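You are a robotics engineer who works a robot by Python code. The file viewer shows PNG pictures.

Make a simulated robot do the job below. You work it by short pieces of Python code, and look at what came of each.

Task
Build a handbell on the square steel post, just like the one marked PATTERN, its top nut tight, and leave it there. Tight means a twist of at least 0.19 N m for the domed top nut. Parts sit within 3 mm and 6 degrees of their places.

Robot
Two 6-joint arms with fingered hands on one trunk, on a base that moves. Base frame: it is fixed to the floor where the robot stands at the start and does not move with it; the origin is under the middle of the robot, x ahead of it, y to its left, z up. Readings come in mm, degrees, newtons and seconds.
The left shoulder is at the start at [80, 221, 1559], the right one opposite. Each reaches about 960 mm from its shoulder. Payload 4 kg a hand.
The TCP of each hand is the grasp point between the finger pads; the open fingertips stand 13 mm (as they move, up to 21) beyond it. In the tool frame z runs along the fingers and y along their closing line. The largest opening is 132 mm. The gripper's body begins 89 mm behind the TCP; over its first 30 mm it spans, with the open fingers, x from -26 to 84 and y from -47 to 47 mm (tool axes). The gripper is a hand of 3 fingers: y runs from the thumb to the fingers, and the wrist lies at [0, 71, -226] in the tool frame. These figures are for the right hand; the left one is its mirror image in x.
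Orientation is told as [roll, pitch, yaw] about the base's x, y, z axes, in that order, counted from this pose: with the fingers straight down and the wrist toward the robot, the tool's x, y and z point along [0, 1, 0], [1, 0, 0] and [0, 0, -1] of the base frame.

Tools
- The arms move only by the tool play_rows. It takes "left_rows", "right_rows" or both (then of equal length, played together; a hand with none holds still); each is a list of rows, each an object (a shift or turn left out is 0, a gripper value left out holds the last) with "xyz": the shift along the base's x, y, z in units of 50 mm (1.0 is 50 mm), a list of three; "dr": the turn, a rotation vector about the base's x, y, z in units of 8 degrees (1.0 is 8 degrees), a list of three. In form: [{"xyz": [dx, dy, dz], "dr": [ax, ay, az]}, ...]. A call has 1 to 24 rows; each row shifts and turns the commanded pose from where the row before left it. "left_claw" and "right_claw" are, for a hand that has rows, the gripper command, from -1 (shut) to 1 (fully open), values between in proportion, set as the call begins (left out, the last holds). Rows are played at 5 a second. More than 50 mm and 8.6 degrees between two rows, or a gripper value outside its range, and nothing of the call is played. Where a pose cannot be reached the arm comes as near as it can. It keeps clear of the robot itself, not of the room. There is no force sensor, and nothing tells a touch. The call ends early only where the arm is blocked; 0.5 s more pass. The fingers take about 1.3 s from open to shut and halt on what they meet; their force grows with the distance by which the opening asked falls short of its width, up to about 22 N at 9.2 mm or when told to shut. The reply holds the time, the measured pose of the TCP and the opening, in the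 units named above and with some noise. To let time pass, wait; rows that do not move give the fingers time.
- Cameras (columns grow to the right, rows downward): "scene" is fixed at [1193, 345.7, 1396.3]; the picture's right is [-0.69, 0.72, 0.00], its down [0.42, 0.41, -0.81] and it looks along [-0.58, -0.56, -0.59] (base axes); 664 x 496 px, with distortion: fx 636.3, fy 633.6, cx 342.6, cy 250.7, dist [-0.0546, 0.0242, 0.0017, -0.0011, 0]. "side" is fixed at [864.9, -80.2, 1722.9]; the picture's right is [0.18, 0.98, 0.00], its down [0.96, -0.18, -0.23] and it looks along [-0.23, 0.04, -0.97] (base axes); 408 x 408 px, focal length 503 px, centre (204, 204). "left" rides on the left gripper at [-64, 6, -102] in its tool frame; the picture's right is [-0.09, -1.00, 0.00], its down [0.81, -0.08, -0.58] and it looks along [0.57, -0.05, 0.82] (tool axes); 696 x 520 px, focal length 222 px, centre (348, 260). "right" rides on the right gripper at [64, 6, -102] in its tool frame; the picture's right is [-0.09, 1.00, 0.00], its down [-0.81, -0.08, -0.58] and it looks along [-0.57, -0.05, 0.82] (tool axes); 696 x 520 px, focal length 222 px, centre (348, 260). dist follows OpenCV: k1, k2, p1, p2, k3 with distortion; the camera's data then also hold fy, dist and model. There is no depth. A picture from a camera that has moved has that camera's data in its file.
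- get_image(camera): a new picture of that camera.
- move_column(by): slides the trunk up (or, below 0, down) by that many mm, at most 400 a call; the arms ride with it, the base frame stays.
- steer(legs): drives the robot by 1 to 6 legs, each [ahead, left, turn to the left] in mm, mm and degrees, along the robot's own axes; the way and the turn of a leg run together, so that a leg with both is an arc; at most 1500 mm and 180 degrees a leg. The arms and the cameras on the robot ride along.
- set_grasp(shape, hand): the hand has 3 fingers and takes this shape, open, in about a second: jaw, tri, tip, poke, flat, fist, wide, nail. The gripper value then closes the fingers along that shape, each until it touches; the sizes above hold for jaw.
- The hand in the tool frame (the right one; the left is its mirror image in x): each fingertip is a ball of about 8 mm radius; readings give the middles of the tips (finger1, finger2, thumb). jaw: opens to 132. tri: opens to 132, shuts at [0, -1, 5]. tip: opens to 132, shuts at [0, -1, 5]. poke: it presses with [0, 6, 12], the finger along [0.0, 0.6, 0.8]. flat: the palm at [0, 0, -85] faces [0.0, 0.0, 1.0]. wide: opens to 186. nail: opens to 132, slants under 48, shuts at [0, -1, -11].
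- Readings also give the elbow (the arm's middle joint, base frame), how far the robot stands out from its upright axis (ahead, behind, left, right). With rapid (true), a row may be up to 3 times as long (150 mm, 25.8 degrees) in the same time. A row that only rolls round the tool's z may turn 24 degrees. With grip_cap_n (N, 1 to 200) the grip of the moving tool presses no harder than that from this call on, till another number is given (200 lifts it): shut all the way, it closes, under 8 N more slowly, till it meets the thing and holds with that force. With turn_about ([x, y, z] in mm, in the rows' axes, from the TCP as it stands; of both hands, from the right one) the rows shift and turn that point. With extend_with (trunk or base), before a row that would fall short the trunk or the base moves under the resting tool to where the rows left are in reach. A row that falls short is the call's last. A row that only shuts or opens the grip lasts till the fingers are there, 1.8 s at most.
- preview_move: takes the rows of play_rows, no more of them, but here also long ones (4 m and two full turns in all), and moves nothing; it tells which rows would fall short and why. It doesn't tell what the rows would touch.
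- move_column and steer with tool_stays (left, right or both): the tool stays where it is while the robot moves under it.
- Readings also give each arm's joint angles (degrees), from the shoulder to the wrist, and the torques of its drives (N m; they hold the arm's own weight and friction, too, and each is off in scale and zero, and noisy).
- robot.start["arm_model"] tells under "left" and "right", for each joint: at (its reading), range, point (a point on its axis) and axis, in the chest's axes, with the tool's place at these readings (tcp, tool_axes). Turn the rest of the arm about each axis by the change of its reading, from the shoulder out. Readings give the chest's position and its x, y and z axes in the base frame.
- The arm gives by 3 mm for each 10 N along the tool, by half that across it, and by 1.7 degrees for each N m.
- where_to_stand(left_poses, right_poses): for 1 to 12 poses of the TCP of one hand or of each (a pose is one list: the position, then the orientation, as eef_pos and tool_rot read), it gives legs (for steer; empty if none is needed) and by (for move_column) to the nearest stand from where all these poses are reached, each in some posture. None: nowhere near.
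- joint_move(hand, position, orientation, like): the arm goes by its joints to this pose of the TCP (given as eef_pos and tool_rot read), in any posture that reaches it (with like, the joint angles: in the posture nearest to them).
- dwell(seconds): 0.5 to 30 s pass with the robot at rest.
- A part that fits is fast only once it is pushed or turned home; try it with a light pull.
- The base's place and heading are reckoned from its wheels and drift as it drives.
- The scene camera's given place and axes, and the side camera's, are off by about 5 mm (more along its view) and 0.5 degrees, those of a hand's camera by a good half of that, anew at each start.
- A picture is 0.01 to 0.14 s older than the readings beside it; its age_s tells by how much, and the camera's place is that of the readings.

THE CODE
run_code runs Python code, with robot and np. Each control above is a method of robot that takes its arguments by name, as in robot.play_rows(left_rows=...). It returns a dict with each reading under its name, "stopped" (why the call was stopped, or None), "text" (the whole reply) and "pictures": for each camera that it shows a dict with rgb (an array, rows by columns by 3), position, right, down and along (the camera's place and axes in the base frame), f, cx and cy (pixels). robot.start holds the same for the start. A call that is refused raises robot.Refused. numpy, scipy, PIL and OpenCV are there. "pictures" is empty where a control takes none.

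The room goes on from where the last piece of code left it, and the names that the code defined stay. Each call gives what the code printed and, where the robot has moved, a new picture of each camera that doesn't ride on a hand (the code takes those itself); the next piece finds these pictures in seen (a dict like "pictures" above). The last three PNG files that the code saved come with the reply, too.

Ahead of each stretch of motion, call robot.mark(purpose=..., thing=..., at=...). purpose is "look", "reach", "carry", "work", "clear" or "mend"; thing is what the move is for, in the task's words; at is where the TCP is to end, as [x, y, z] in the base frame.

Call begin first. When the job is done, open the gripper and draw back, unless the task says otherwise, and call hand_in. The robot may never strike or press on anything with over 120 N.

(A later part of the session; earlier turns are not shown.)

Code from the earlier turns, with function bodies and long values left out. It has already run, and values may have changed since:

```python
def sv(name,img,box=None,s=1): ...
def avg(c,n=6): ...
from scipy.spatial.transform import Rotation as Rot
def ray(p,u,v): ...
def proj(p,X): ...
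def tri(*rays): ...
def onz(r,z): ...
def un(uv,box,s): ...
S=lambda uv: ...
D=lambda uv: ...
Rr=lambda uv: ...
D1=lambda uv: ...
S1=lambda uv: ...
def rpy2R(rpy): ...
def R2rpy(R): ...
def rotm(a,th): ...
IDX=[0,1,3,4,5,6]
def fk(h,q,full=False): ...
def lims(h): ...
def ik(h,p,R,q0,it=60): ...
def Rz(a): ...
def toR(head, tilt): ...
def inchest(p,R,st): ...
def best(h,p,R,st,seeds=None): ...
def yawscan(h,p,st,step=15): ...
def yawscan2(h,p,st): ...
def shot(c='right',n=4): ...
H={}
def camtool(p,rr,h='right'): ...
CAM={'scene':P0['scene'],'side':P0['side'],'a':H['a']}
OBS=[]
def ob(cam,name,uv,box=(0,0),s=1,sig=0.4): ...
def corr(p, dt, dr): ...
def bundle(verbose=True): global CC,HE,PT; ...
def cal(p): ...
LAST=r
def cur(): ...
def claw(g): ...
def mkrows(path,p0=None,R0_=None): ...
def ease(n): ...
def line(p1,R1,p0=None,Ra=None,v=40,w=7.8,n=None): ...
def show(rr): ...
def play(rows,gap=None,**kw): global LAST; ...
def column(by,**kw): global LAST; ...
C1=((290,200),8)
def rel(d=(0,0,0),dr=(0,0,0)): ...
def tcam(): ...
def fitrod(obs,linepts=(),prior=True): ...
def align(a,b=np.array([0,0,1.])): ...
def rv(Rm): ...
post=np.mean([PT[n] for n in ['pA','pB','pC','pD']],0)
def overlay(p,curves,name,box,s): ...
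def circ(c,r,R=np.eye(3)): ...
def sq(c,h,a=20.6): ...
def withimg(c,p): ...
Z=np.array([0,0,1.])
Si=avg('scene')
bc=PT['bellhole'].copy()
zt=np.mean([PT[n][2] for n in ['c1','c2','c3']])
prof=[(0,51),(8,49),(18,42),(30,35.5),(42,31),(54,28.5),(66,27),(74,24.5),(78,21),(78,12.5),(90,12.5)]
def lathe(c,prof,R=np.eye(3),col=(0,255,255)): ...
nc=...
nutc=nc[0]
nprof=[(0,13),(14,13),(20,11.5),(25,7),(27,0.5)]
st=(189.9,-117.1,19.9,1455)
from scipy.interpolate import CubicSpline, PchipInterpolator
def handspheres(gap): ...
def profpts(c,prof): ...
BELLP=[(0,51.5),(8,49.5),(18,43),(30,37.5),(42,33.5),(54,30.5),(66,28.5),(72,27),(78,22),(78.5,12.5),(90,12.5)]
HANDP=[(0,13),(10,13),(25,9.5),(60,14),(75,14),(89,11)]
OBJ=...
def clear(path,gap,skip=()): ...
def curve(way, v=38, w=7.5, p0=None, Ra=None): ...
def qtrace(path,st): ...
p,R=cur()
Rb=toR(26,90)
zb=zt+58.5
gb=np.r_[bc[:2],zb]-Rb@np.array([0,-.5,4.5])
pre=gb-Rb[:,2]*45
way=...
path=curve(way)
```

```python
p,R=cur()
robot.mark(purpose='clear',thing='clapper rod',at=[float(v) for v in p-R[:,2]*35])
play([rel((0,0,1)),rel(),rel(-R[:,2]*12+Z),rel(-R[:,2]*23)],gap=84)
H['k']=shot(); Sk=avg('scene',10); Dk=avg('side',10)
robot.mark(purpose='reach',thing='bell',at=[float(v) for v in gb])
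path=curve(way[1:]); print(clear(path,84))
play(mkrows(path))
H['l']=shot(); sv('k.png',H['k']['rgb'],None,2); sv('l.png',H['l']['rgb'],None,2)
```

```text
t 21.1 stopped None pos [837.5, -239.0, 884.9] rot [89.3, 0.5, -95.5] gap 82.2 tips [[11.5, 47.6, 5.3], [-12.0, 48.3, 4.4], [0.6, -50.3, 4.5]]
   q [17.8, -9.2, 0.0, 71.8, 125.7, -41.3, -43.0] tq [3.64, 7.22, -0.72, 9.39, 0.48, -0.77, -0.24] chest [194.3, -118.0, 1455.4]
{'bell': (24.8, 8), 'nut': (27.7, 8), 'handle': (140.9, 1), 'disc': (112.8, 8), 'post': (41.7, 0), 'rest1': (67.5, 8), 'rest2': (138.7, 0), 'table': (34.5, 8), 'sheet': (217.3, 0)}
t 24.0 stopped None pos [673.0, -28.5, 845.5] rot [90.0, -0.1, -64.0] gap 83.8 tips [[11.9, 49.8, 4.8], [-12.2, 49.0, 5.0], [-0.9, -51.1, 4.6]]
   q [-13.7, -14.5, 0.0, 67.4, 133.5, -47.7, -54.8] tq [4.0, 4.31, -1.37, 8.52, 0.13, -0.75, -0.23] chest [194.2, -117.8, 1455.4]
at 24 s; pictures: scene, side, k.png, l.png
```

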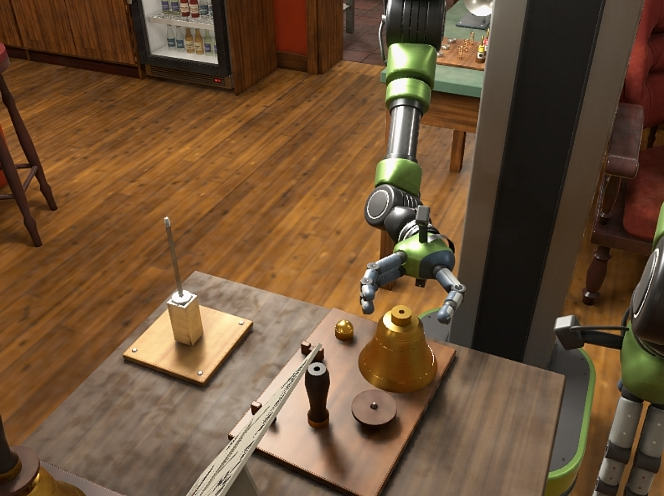

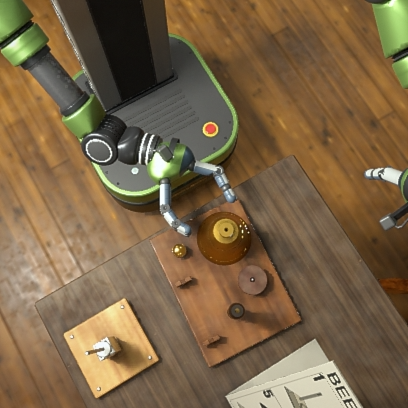

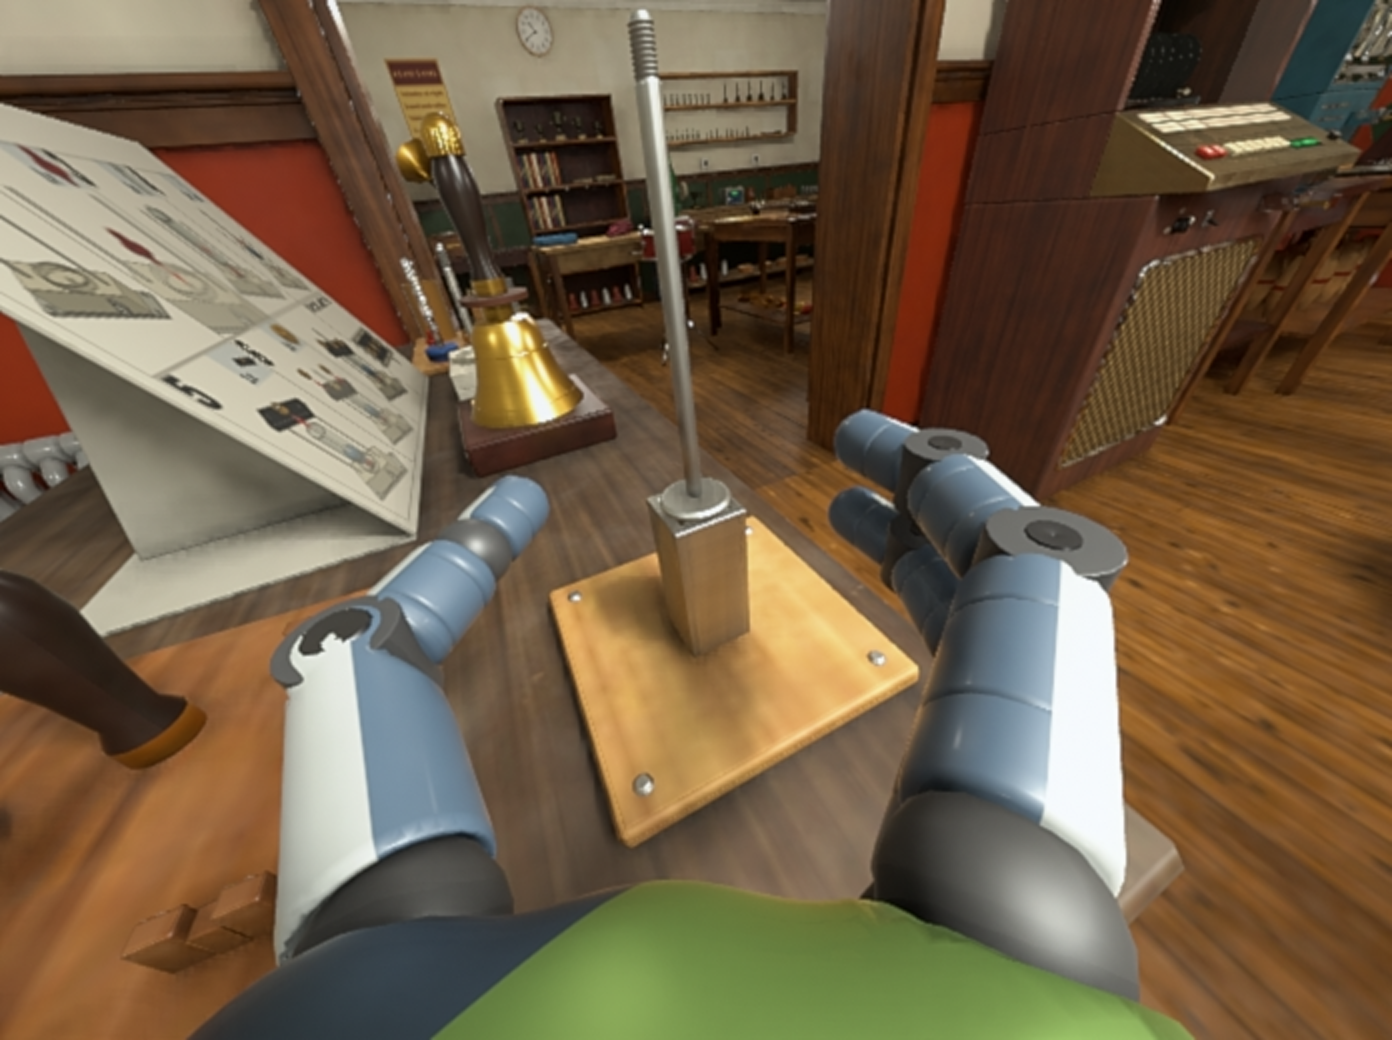

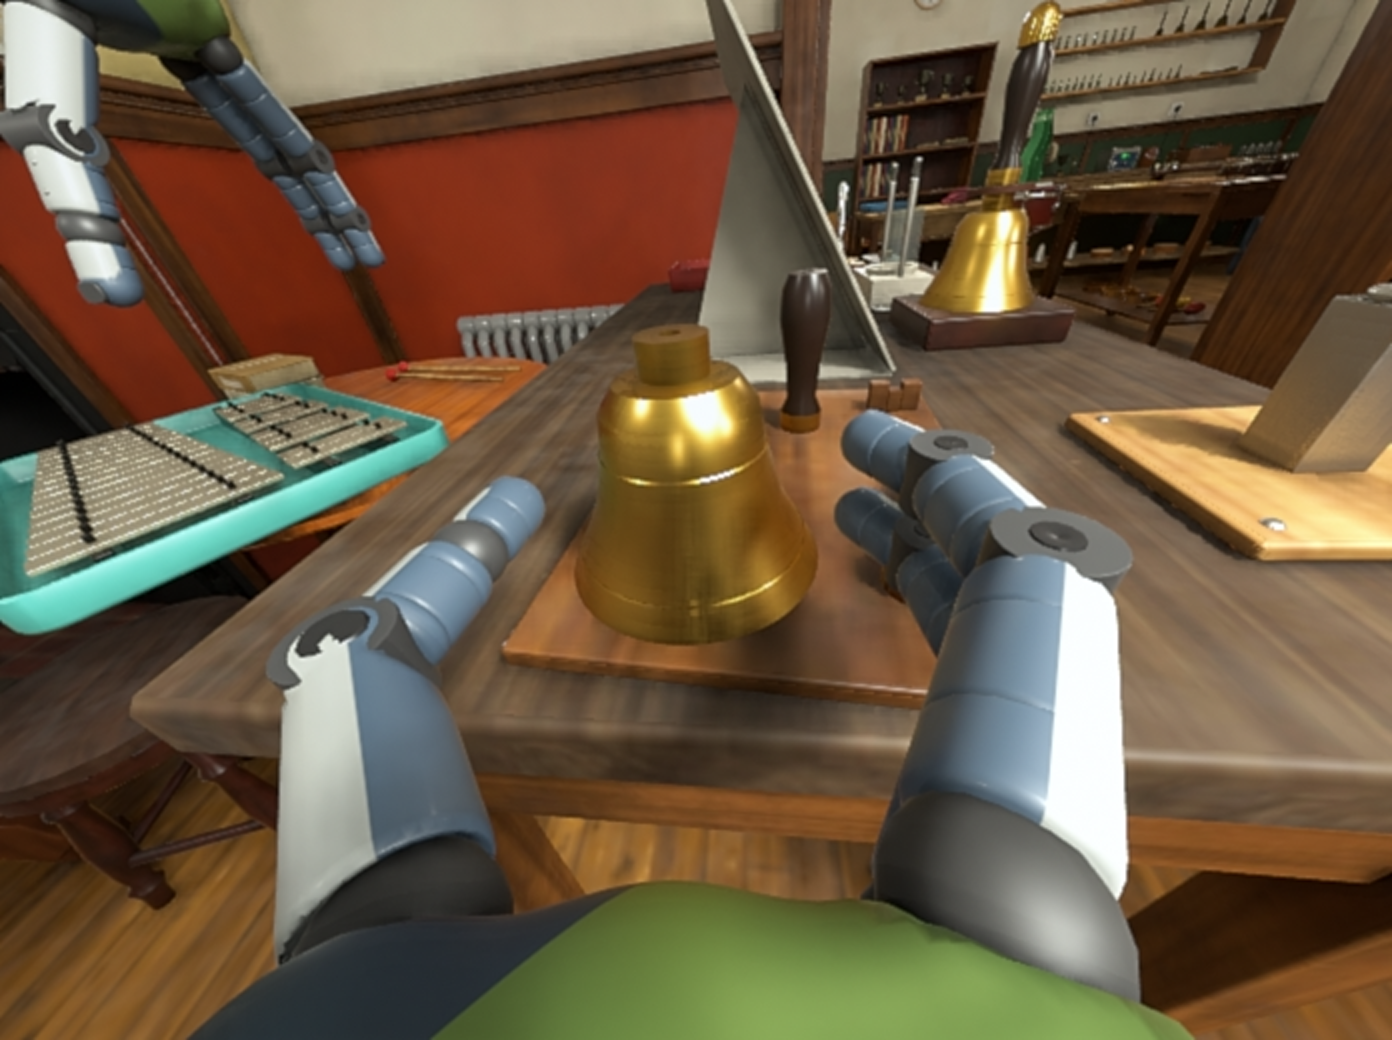

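```python
Sk=avg('scene',10); Dk=avg('side',10)
sv('k1.png',Sk['rgb'],(150,205,210,315),12); sv('k2.png',Dk['rgb'],(75,330,130,370),20)
overlay(cal(H['l']),lathe([bc[0],bc[1],zt+.5],BELLP),'l1.png',(275,120,435,330),6)
```

```text
at 24 s; pictures: k1.png, k2.png, l1.png
```

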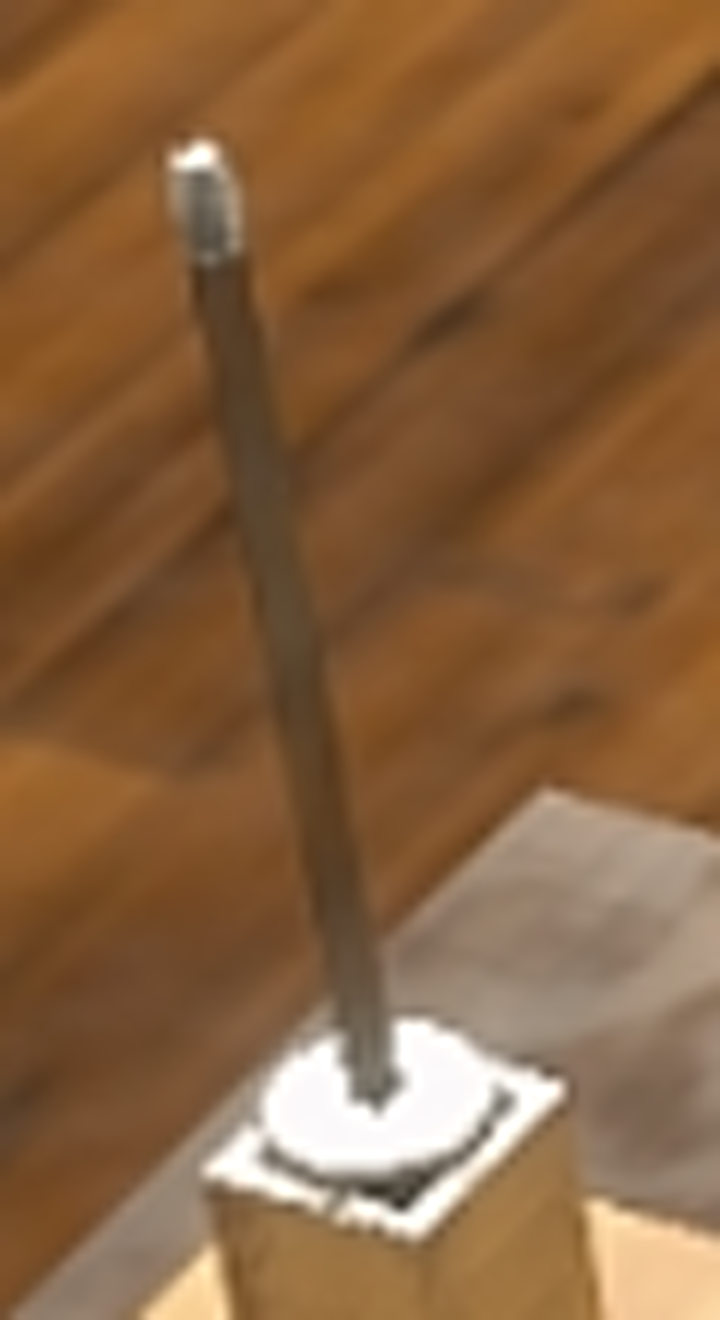

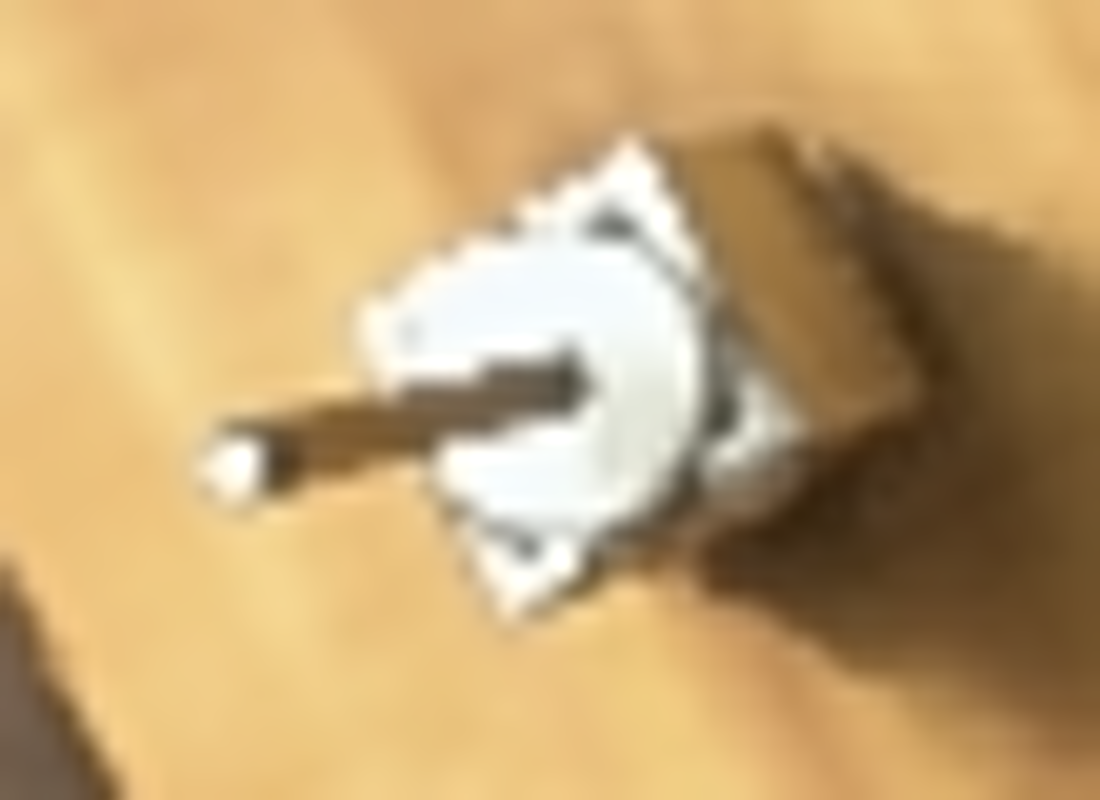

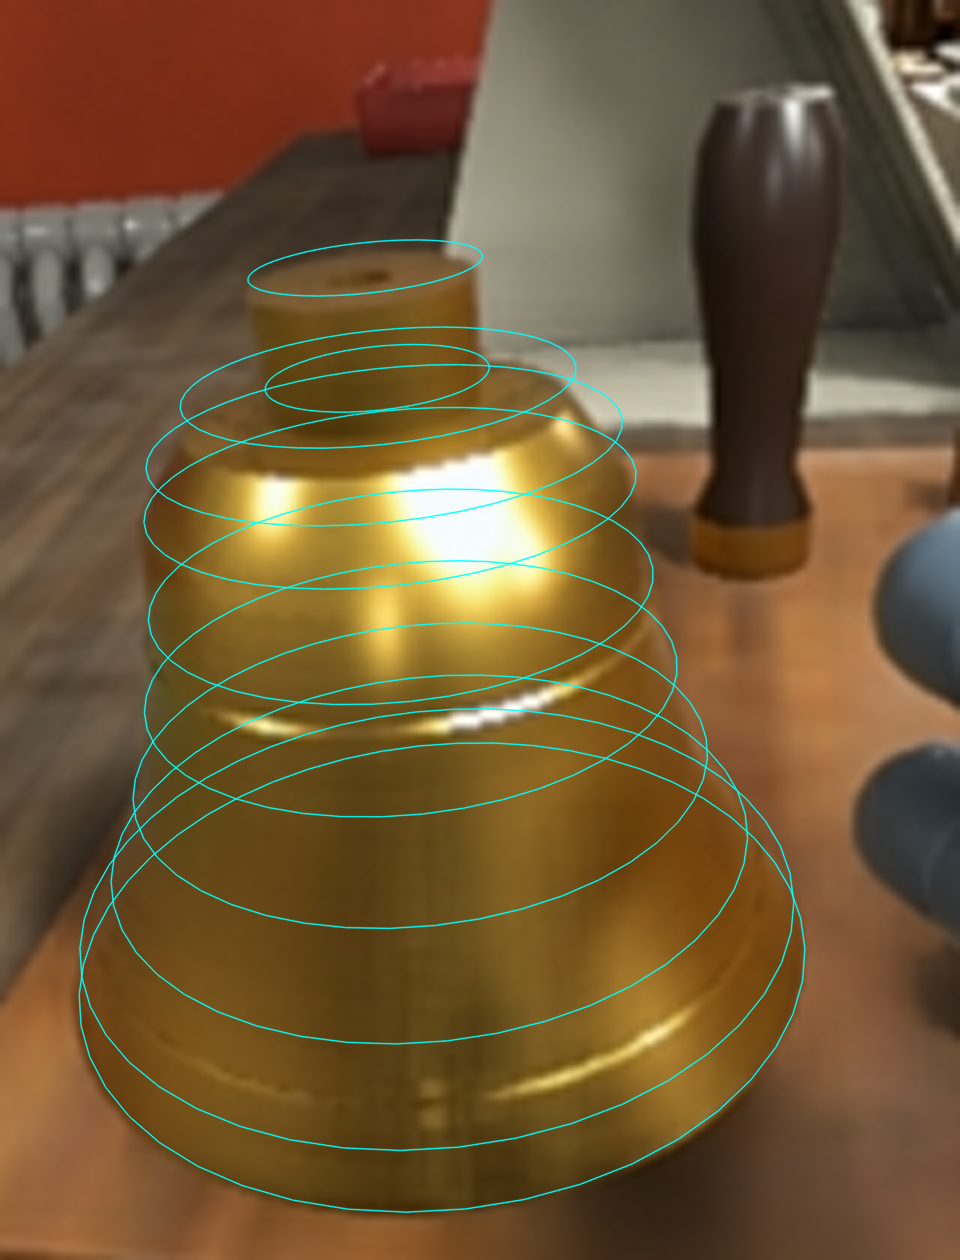

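```python
CAM['k']=H['k'];CAM['l']=H['l']
for n,uv in [('s1',(644,785)),('s2',(575,597)),('s4',(877,658)),('pB',(676,534)),('pA',(745,509)),('pC',(649,498))]: ob('k',n,uv,(0,0),2,.6)
ob('k','tipK',(640,11),(0,0),2,.8);ob('scene','tipK',(196,152),(150,205),12,.4);ob('side','tipK',(236,468),(75,330),20,.3)
ob('l','bellhole',(362,278),(275,120),6,.4);ob('l','s1',(1273,524),(0,0),2,.8);ob('l','s2',(1104,420),(0,0),2,.8);ob('l','handlehole',(773,96),(275,120),6,.6)
OBS=[o for o in OBS if o[1] not in('thr2','ball2','flange2','flange3')]
bundle()
post=np.mean([PT[n] for n in ['pA','pB','pC','pD']],0); bc=PT['bellhole'].copy(); zt=np.mean([PT[n][2] for n in ['c1','c2','c3']])
def tcpcam(c):
    # TCP pose implied by a fitted hand-camera view
    tc=tcam(); Mt=np.stack([tc['right'],tc['down'],tc['along']],1); Mw=np.stack([CC[c]['right'],CC[c]['down'],CC[c]['along']],1)
    R=Mw@Mt.T; return CC[c]['position']-R@tc['position'],R
pc_,Rc_=tcpcam('l'); print(pc_,R2rpy(Rc_),cur()[0],'post',post)
gb=np.r_[bc[:2],bc[2]-89+54.5]-Rb@np.array([0,-.5,4.7]); print(gb)
```

```text
he [ 2.47 -0.45 -0.61  0.07  0.02 -0.34]
scene [0.16 0.93 0.2  0.02 0.39 0.08]
side [ 3.86 -1.46 -8.24 -0.06  0.38 -0.26]
a [-0.13  0.29 -0.69 -0.14 -0.02 -0.03]
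b [ 0.65 -0.66  0.01  0.02  0.08 -0.03]
c [-0.29 -0.37 -0.23  0.06 -0.01  0.01]
d [-0.05  0.63  0.84  0.02 -0.03  0.  ]
g [ 0.21  0.41 -0.29 -0.08  0.05 -0.02]
h [ 0.   -0.44 -0.07  0.05  0.   -0.02]
k [-0.22  0.34  0.58 -0.   -0.03  0.  ]
l [ 0.05 -0.25 -0.04  0.06 -0.04  0.04]
ball [ 767.57 -100.14  806.75] []
bellhole [717.13  -4.84 877.98] []
c1 [ 696.04 -143.33  787.93] []
c2 [644.86  36.51 787.97] []
c3 [941.99 -74.02 787.98] [('side', [-0.6, -0.4]), ('c', [-1.2, -0.6])]
flange [824.35 -84.35 807.61] []
handlehole [855.23 -12.37 877.27] []
pA [ 868.11 -260.52  857.06] [('g', [-0.2, 0.7])]
pB [ 858.56 -234.34  856.95] [('a', [0.1, 0.9]), ('c', [-1.1, 0.5])]
pC [ 884.58 -224.48  856.61] [('c', [0.9, -0.1]), ('k', [-0.8, 0.6])]
pD [ 894.51 -250.55  856.96] []
peg [804.53  30.37 809.06] [('b', [-0.2, 0.8])]
q1 [806.08 -84.01 817.62] []
q2 [810.56 -99.86 810.48] []
rodtip [941.55 -51.03 807.46] [('side', [0.7, -0.0])]
s1 [ 809.48 -212.34  789.19] [('k', [0.1, -0.6])]
s2 [ 906.93 -176.01  789.17] []
s3 [ 943.43 -273.26  789.28] []
s4 [ 845.89 -309.58  789.18] []
tipK [ 876.7  -243.15  983.73] []
[675.18 -29.31 844.44] [ 90.07  -0.1  -63.87] [673.  -28.5 845.5] post [ 876.44 -242.47  856.9 ]
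[713.13  -7.35 843.48]
at 24 s; pictures: none, as the robot has not moved
```

```python
d=gb-np.array([674.6,-29.0,844.7])
play([rel(d*.35),rel(d*.42),rel(d*.23)])
H['m']=shot(); Dm=avg('side')
p,R=cur()
cv=[(circ(p+R@np.array(t),8),(255,0,0)) for t in LAST['right_fingertips']]+[(circ([*bc[:2],843.5],30),(0,255,255))]
overlay(withimg('side',Dm),cv,'m1.png',(165,185,275,280),10)
overlay(cal(H['m']),lathe([bc[0],bc[1],zt],BELLP[:1]+[(89.5,12.5)]),'m2.png',(240,150,470,400),5)
```

```text
t 25.1 stopped None pos [713.7, -7.7, 843.5] rot [90.0, 0.0, -64.0] gap 83.8 tips [[11.9, 49.8, 4.8], [-12.2, 49.0, 5.0], [-0.9, -51.1, 4.6]]
   q [-12.9, -8.2, 0.0, 61.6, 132.4, -47.9, -53.8] tq [3.3, 5.28, -0.69, 7.92, 0.2, -0.64, -0.14] chest [194.4, -117.7, 1455.4]
at 25 s; pictures: scene, side, m1.png, m2.png
```

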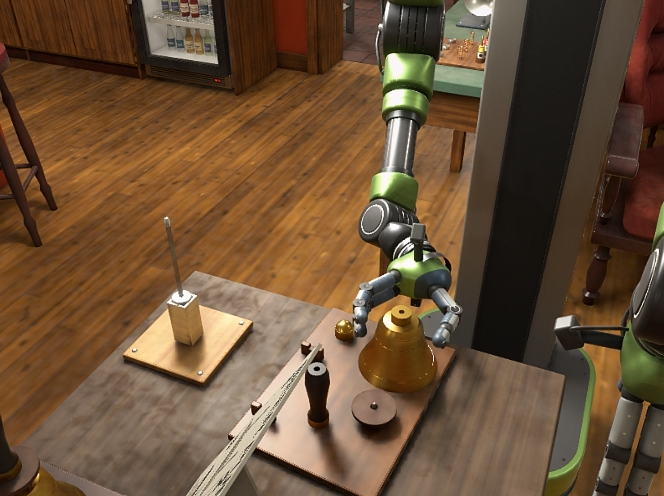

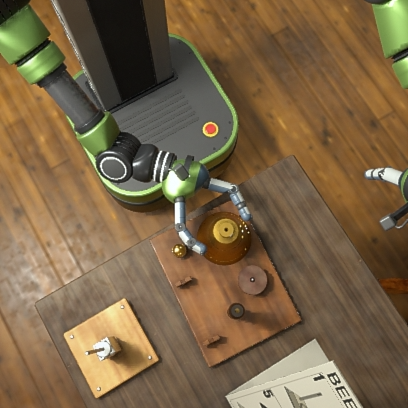

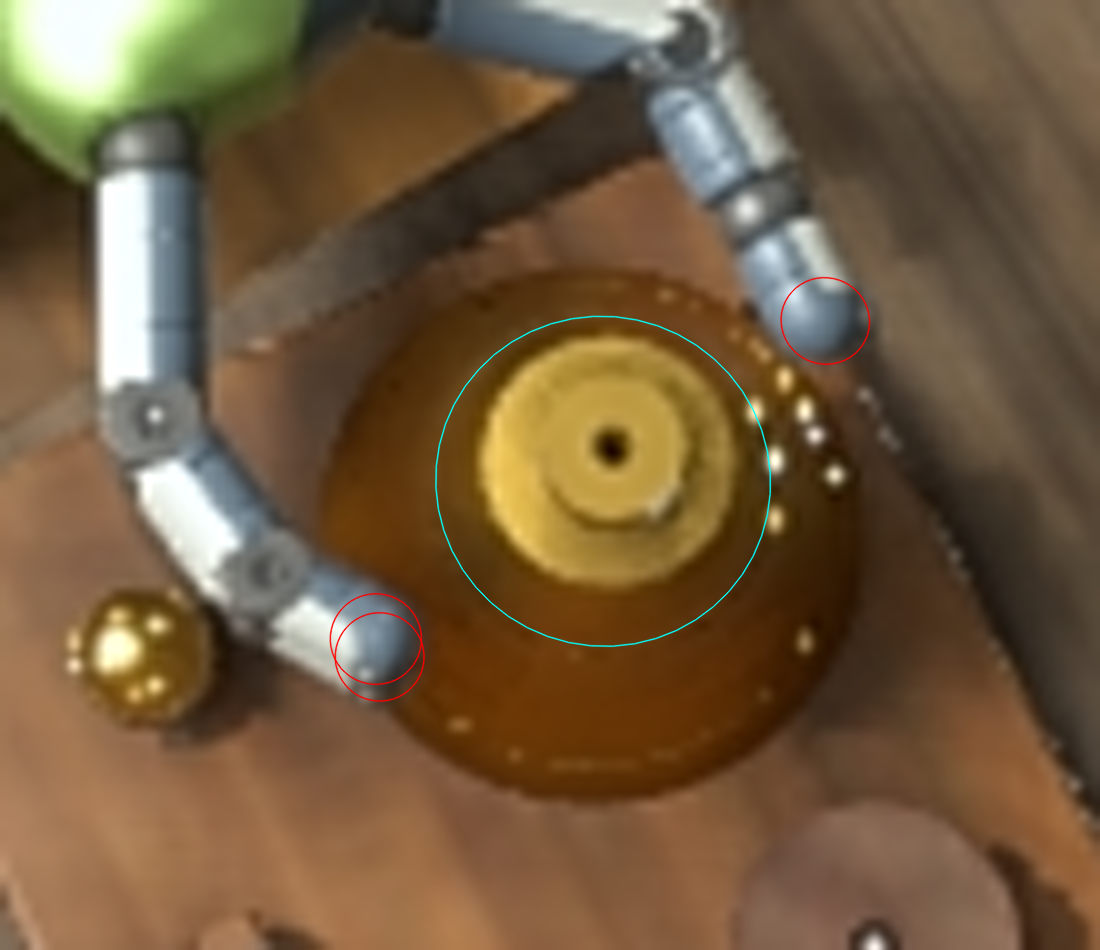

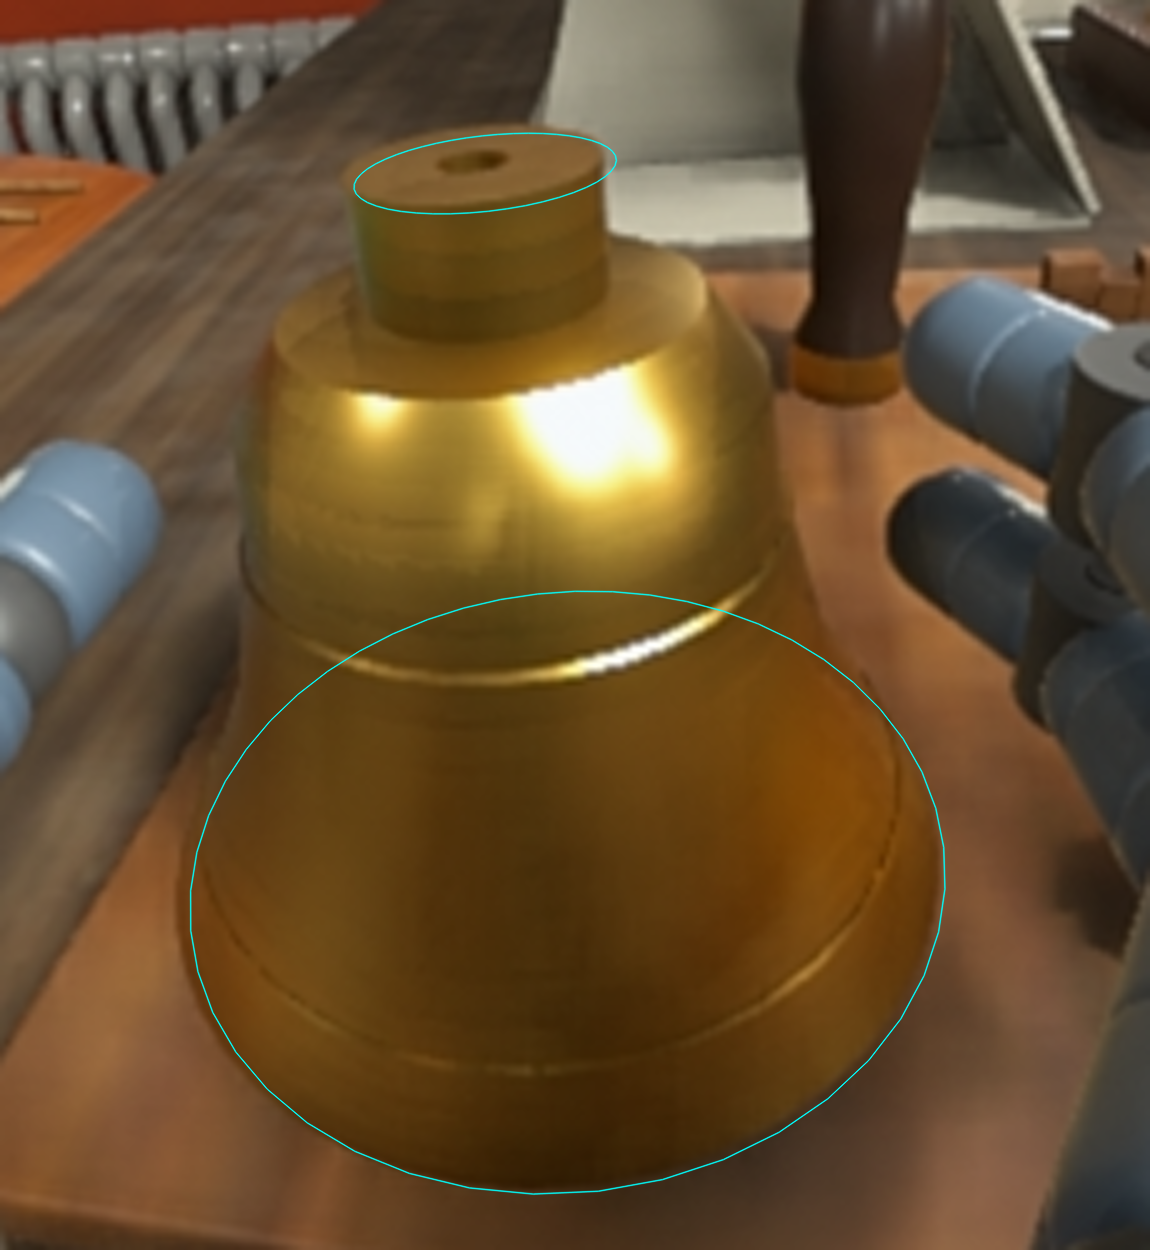

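```python
play([rel()],gap=0)
H['n']=shot()
robot.mark(purpose='carry',thing='bell',at=[float(post[0]),float(post[1]),842])
play([rel((0,0,6)),rel((0,0,12)),rel((0,0,12))])
H['o']=shot(); So=avg('scene')
sv('n.png',H['n']['rgb'],(240,150,470,400),4); sv('o.png',H['o']['rgb'],(240,150,470,400),4); sv('o2.png',So['rgb'],(340,250,470,400),7)
```

```text
t 26.7 stopped None pos [713.9, -7.6, 843.8] rot [90.0, 0.0, -63.8] gap 56.5 tips [[11.6, 33.1, 6.4], [-11.3, 38.4, 5.2], [-0.1, -37.8, 5.0]]
   q [-12.9, -8.2, 0.0, 61.6, 132.3, -47.9, -53.7] tq [2.76, 5.75, -0.64, 8.83, 0.52, -0.49, -0.26] chest [194.3, -117.9, 1455.4]
t 28.1 stopped None pos [712.6, -6.6, 873.5] rot [89.9, -0.1, -63.8] gap 54.8 tips [[12.0, 33.5, 4.9], [-11.3, 38.4, 5.2], [0.3, -35.6, 4.0]]
   q [-13.2, -11.8, 0.0, 71.6, 127.9, -43.6, -47.2] tq [3.57, 7.47, -1.29, 12.1, 0.54, -1.18, -0.57] chest [194.8, -117.7, 1455.3]
at 28 s; pictures: scene, side, n.png, o.png, o2.png
```

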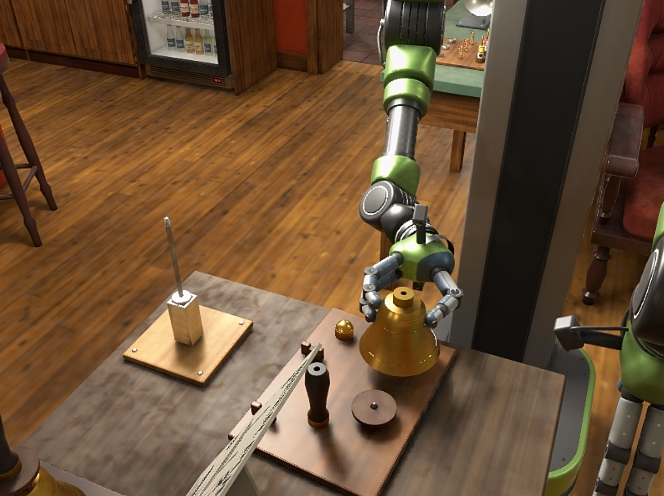

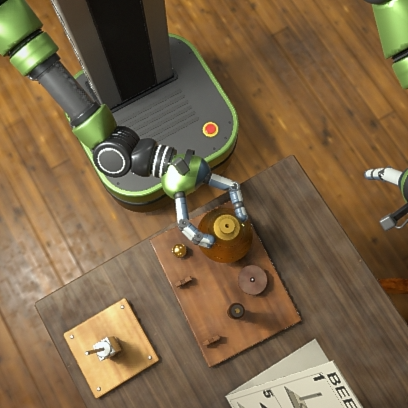

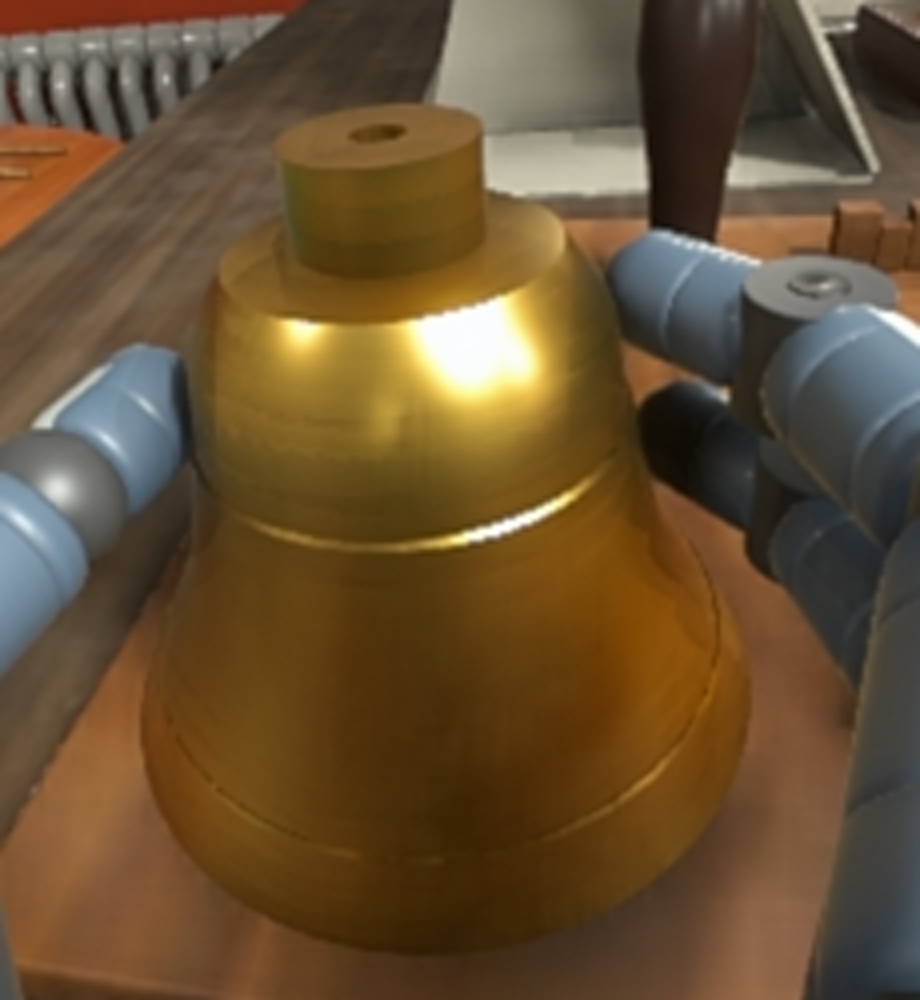

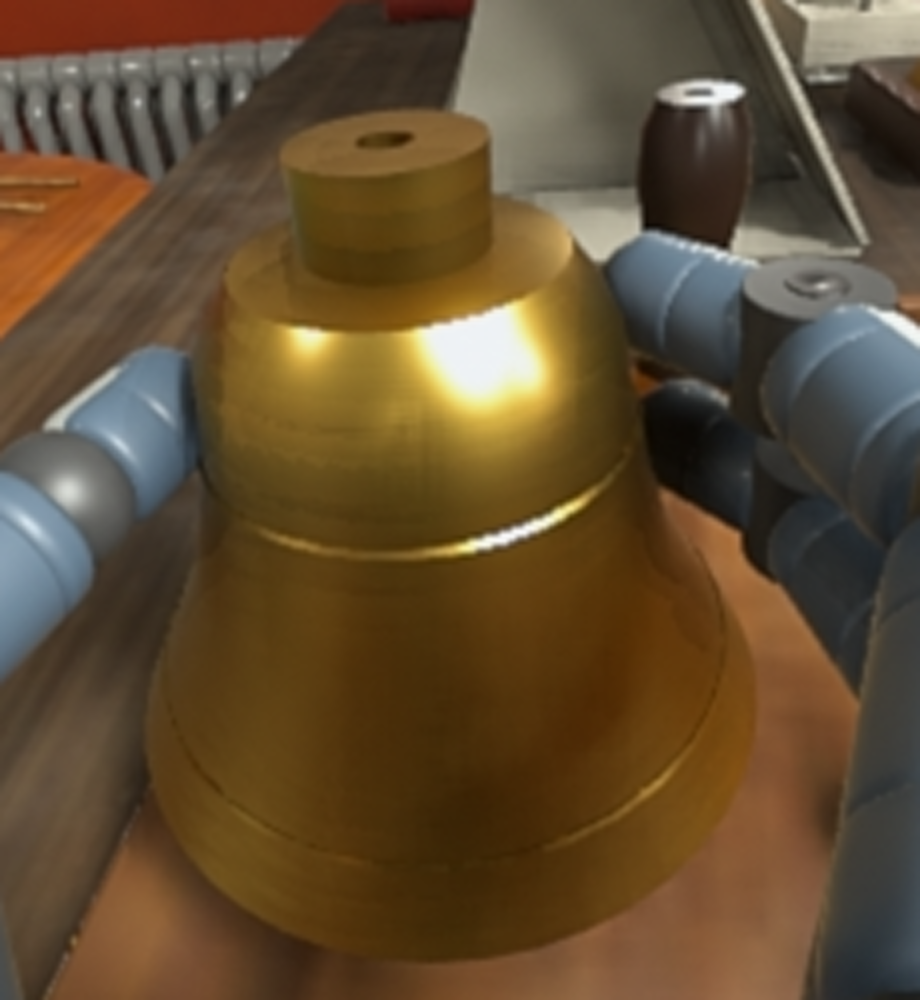

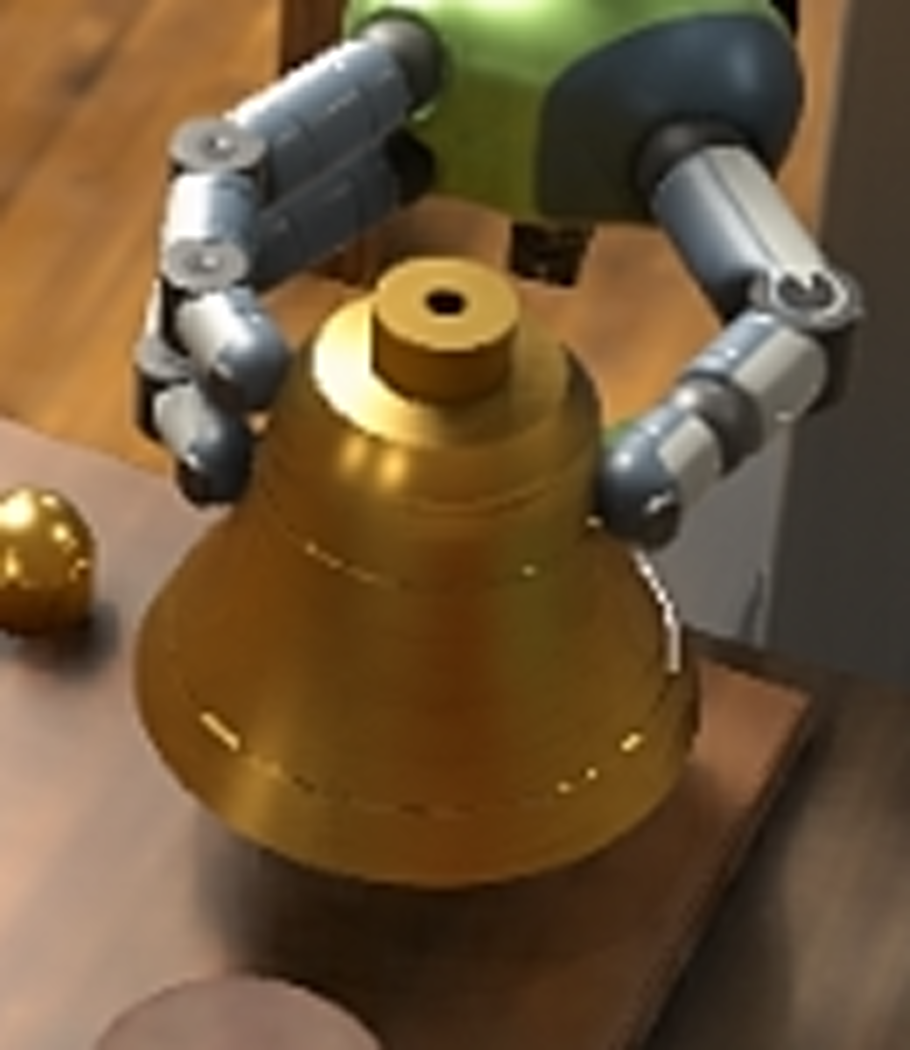

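```python
p,R=cur()
tipK=PT['tipK'].copy()
Rb2=toR(12,90); off=np.array([0,0,4.7])
top=np.r_[tipK[:2],1056]-Rb2@off
way=[(p+np.array([15,-22,70]),toR(24,90)),(top+np.array([-62,92,-6]),toR(17,90)),(top+np.array([-8,12,0]),Rb2),(top+np.array([0,0,-25]),Rb2),(np.r_[top[:2],980],Rb2)]
path=curve(way,v=32)
for pp,RR in path:
    c=pp+RR@off; print(np.round(c),'rim z',round(c[2]-56),'dist',round(np.linalg.norm(c[:2]-tipK[:2])))
print(robot.preview_move(right_rows=mkrows(path))['text'])
```

```text
[719.  -8. 890.] rim z 834 dist 283
[725. -16. 920.] rim z 864 dist 273
[733. -29. 947.] rim z 891 dist 258
[744. -45. 972.] rim z 916 dist 239
[756. -63. 994.] rim z 938 dist 217
[ 770.  -83. 1014.] rim z 958 dist 192
[ 784. -105. 1031.] rim z 975 dist 166
[ 800. -129. 1044.] rim z 988 dist 137
[ 817. -155. 1050.] rim z 994 dist 107
[ 835. -180. 1053.] rim z 997 dist 76
[ 852. -206. 1055.] rim z 999 dist 44
[ 870. -232. 1056.] rim z 1000 dist 13
[ 877. -243. 1028.] rim z 972 dist 0
[ 877. -243.  997.] rim z 941 dist 0
[ 877. -243.  980.] rim z 924 dist 0
every row is in reach
right fingertips at the last pose, as now bent (base frame): [[883.0, -275.0, 993.0], [884.0, -280.0, 969.0], [868.0, -208.0, 981.0]]
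at 28 s; pictures: scene, side
```

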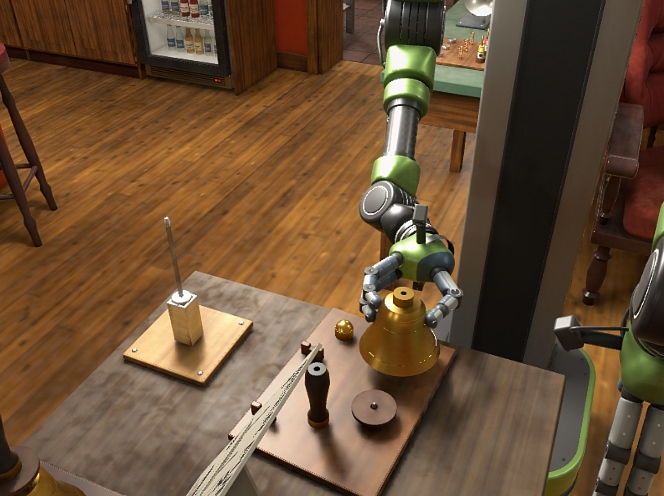

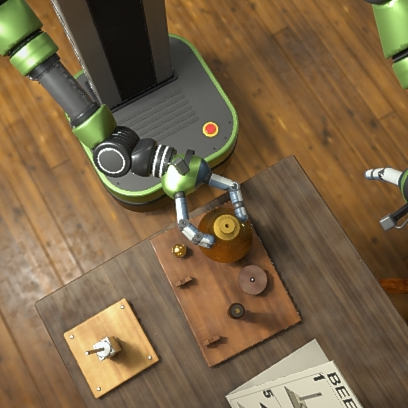

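```python
play(mkrows(path))
H['p']=shot(); Sp=avg('scene',8); Dp=avg('side',8)
sv('p1.png',Sp['rgb'],(110,175,230,315),9); sv('p2.png',Dp['rgb'],(40,305,135,400),11); sv('p3.png',H['p']['rgb'],(240,150,470,440),4)
```

```text
t 32.2 stopped None pos [869.6, -243.9, 981.7] rot [90.1, 0.1, -78.1] gap 54.9 tips [[12.0, 33.5, 4.9], [-12.4, 36.7, 4.8], [0.3, -35.6, 4.0]]
   q [30.6, -6.5, 0.0, 86.8, 95.3, -63.0, -11.2] tq [3.44, 9.72, -0.89, 14.33, 1.7, -0.27, -0.62] chest [194.3, -118.2, 1454.4]
at 32 s; pictures: scene, side, p1.png, p2.png, p3.png
```

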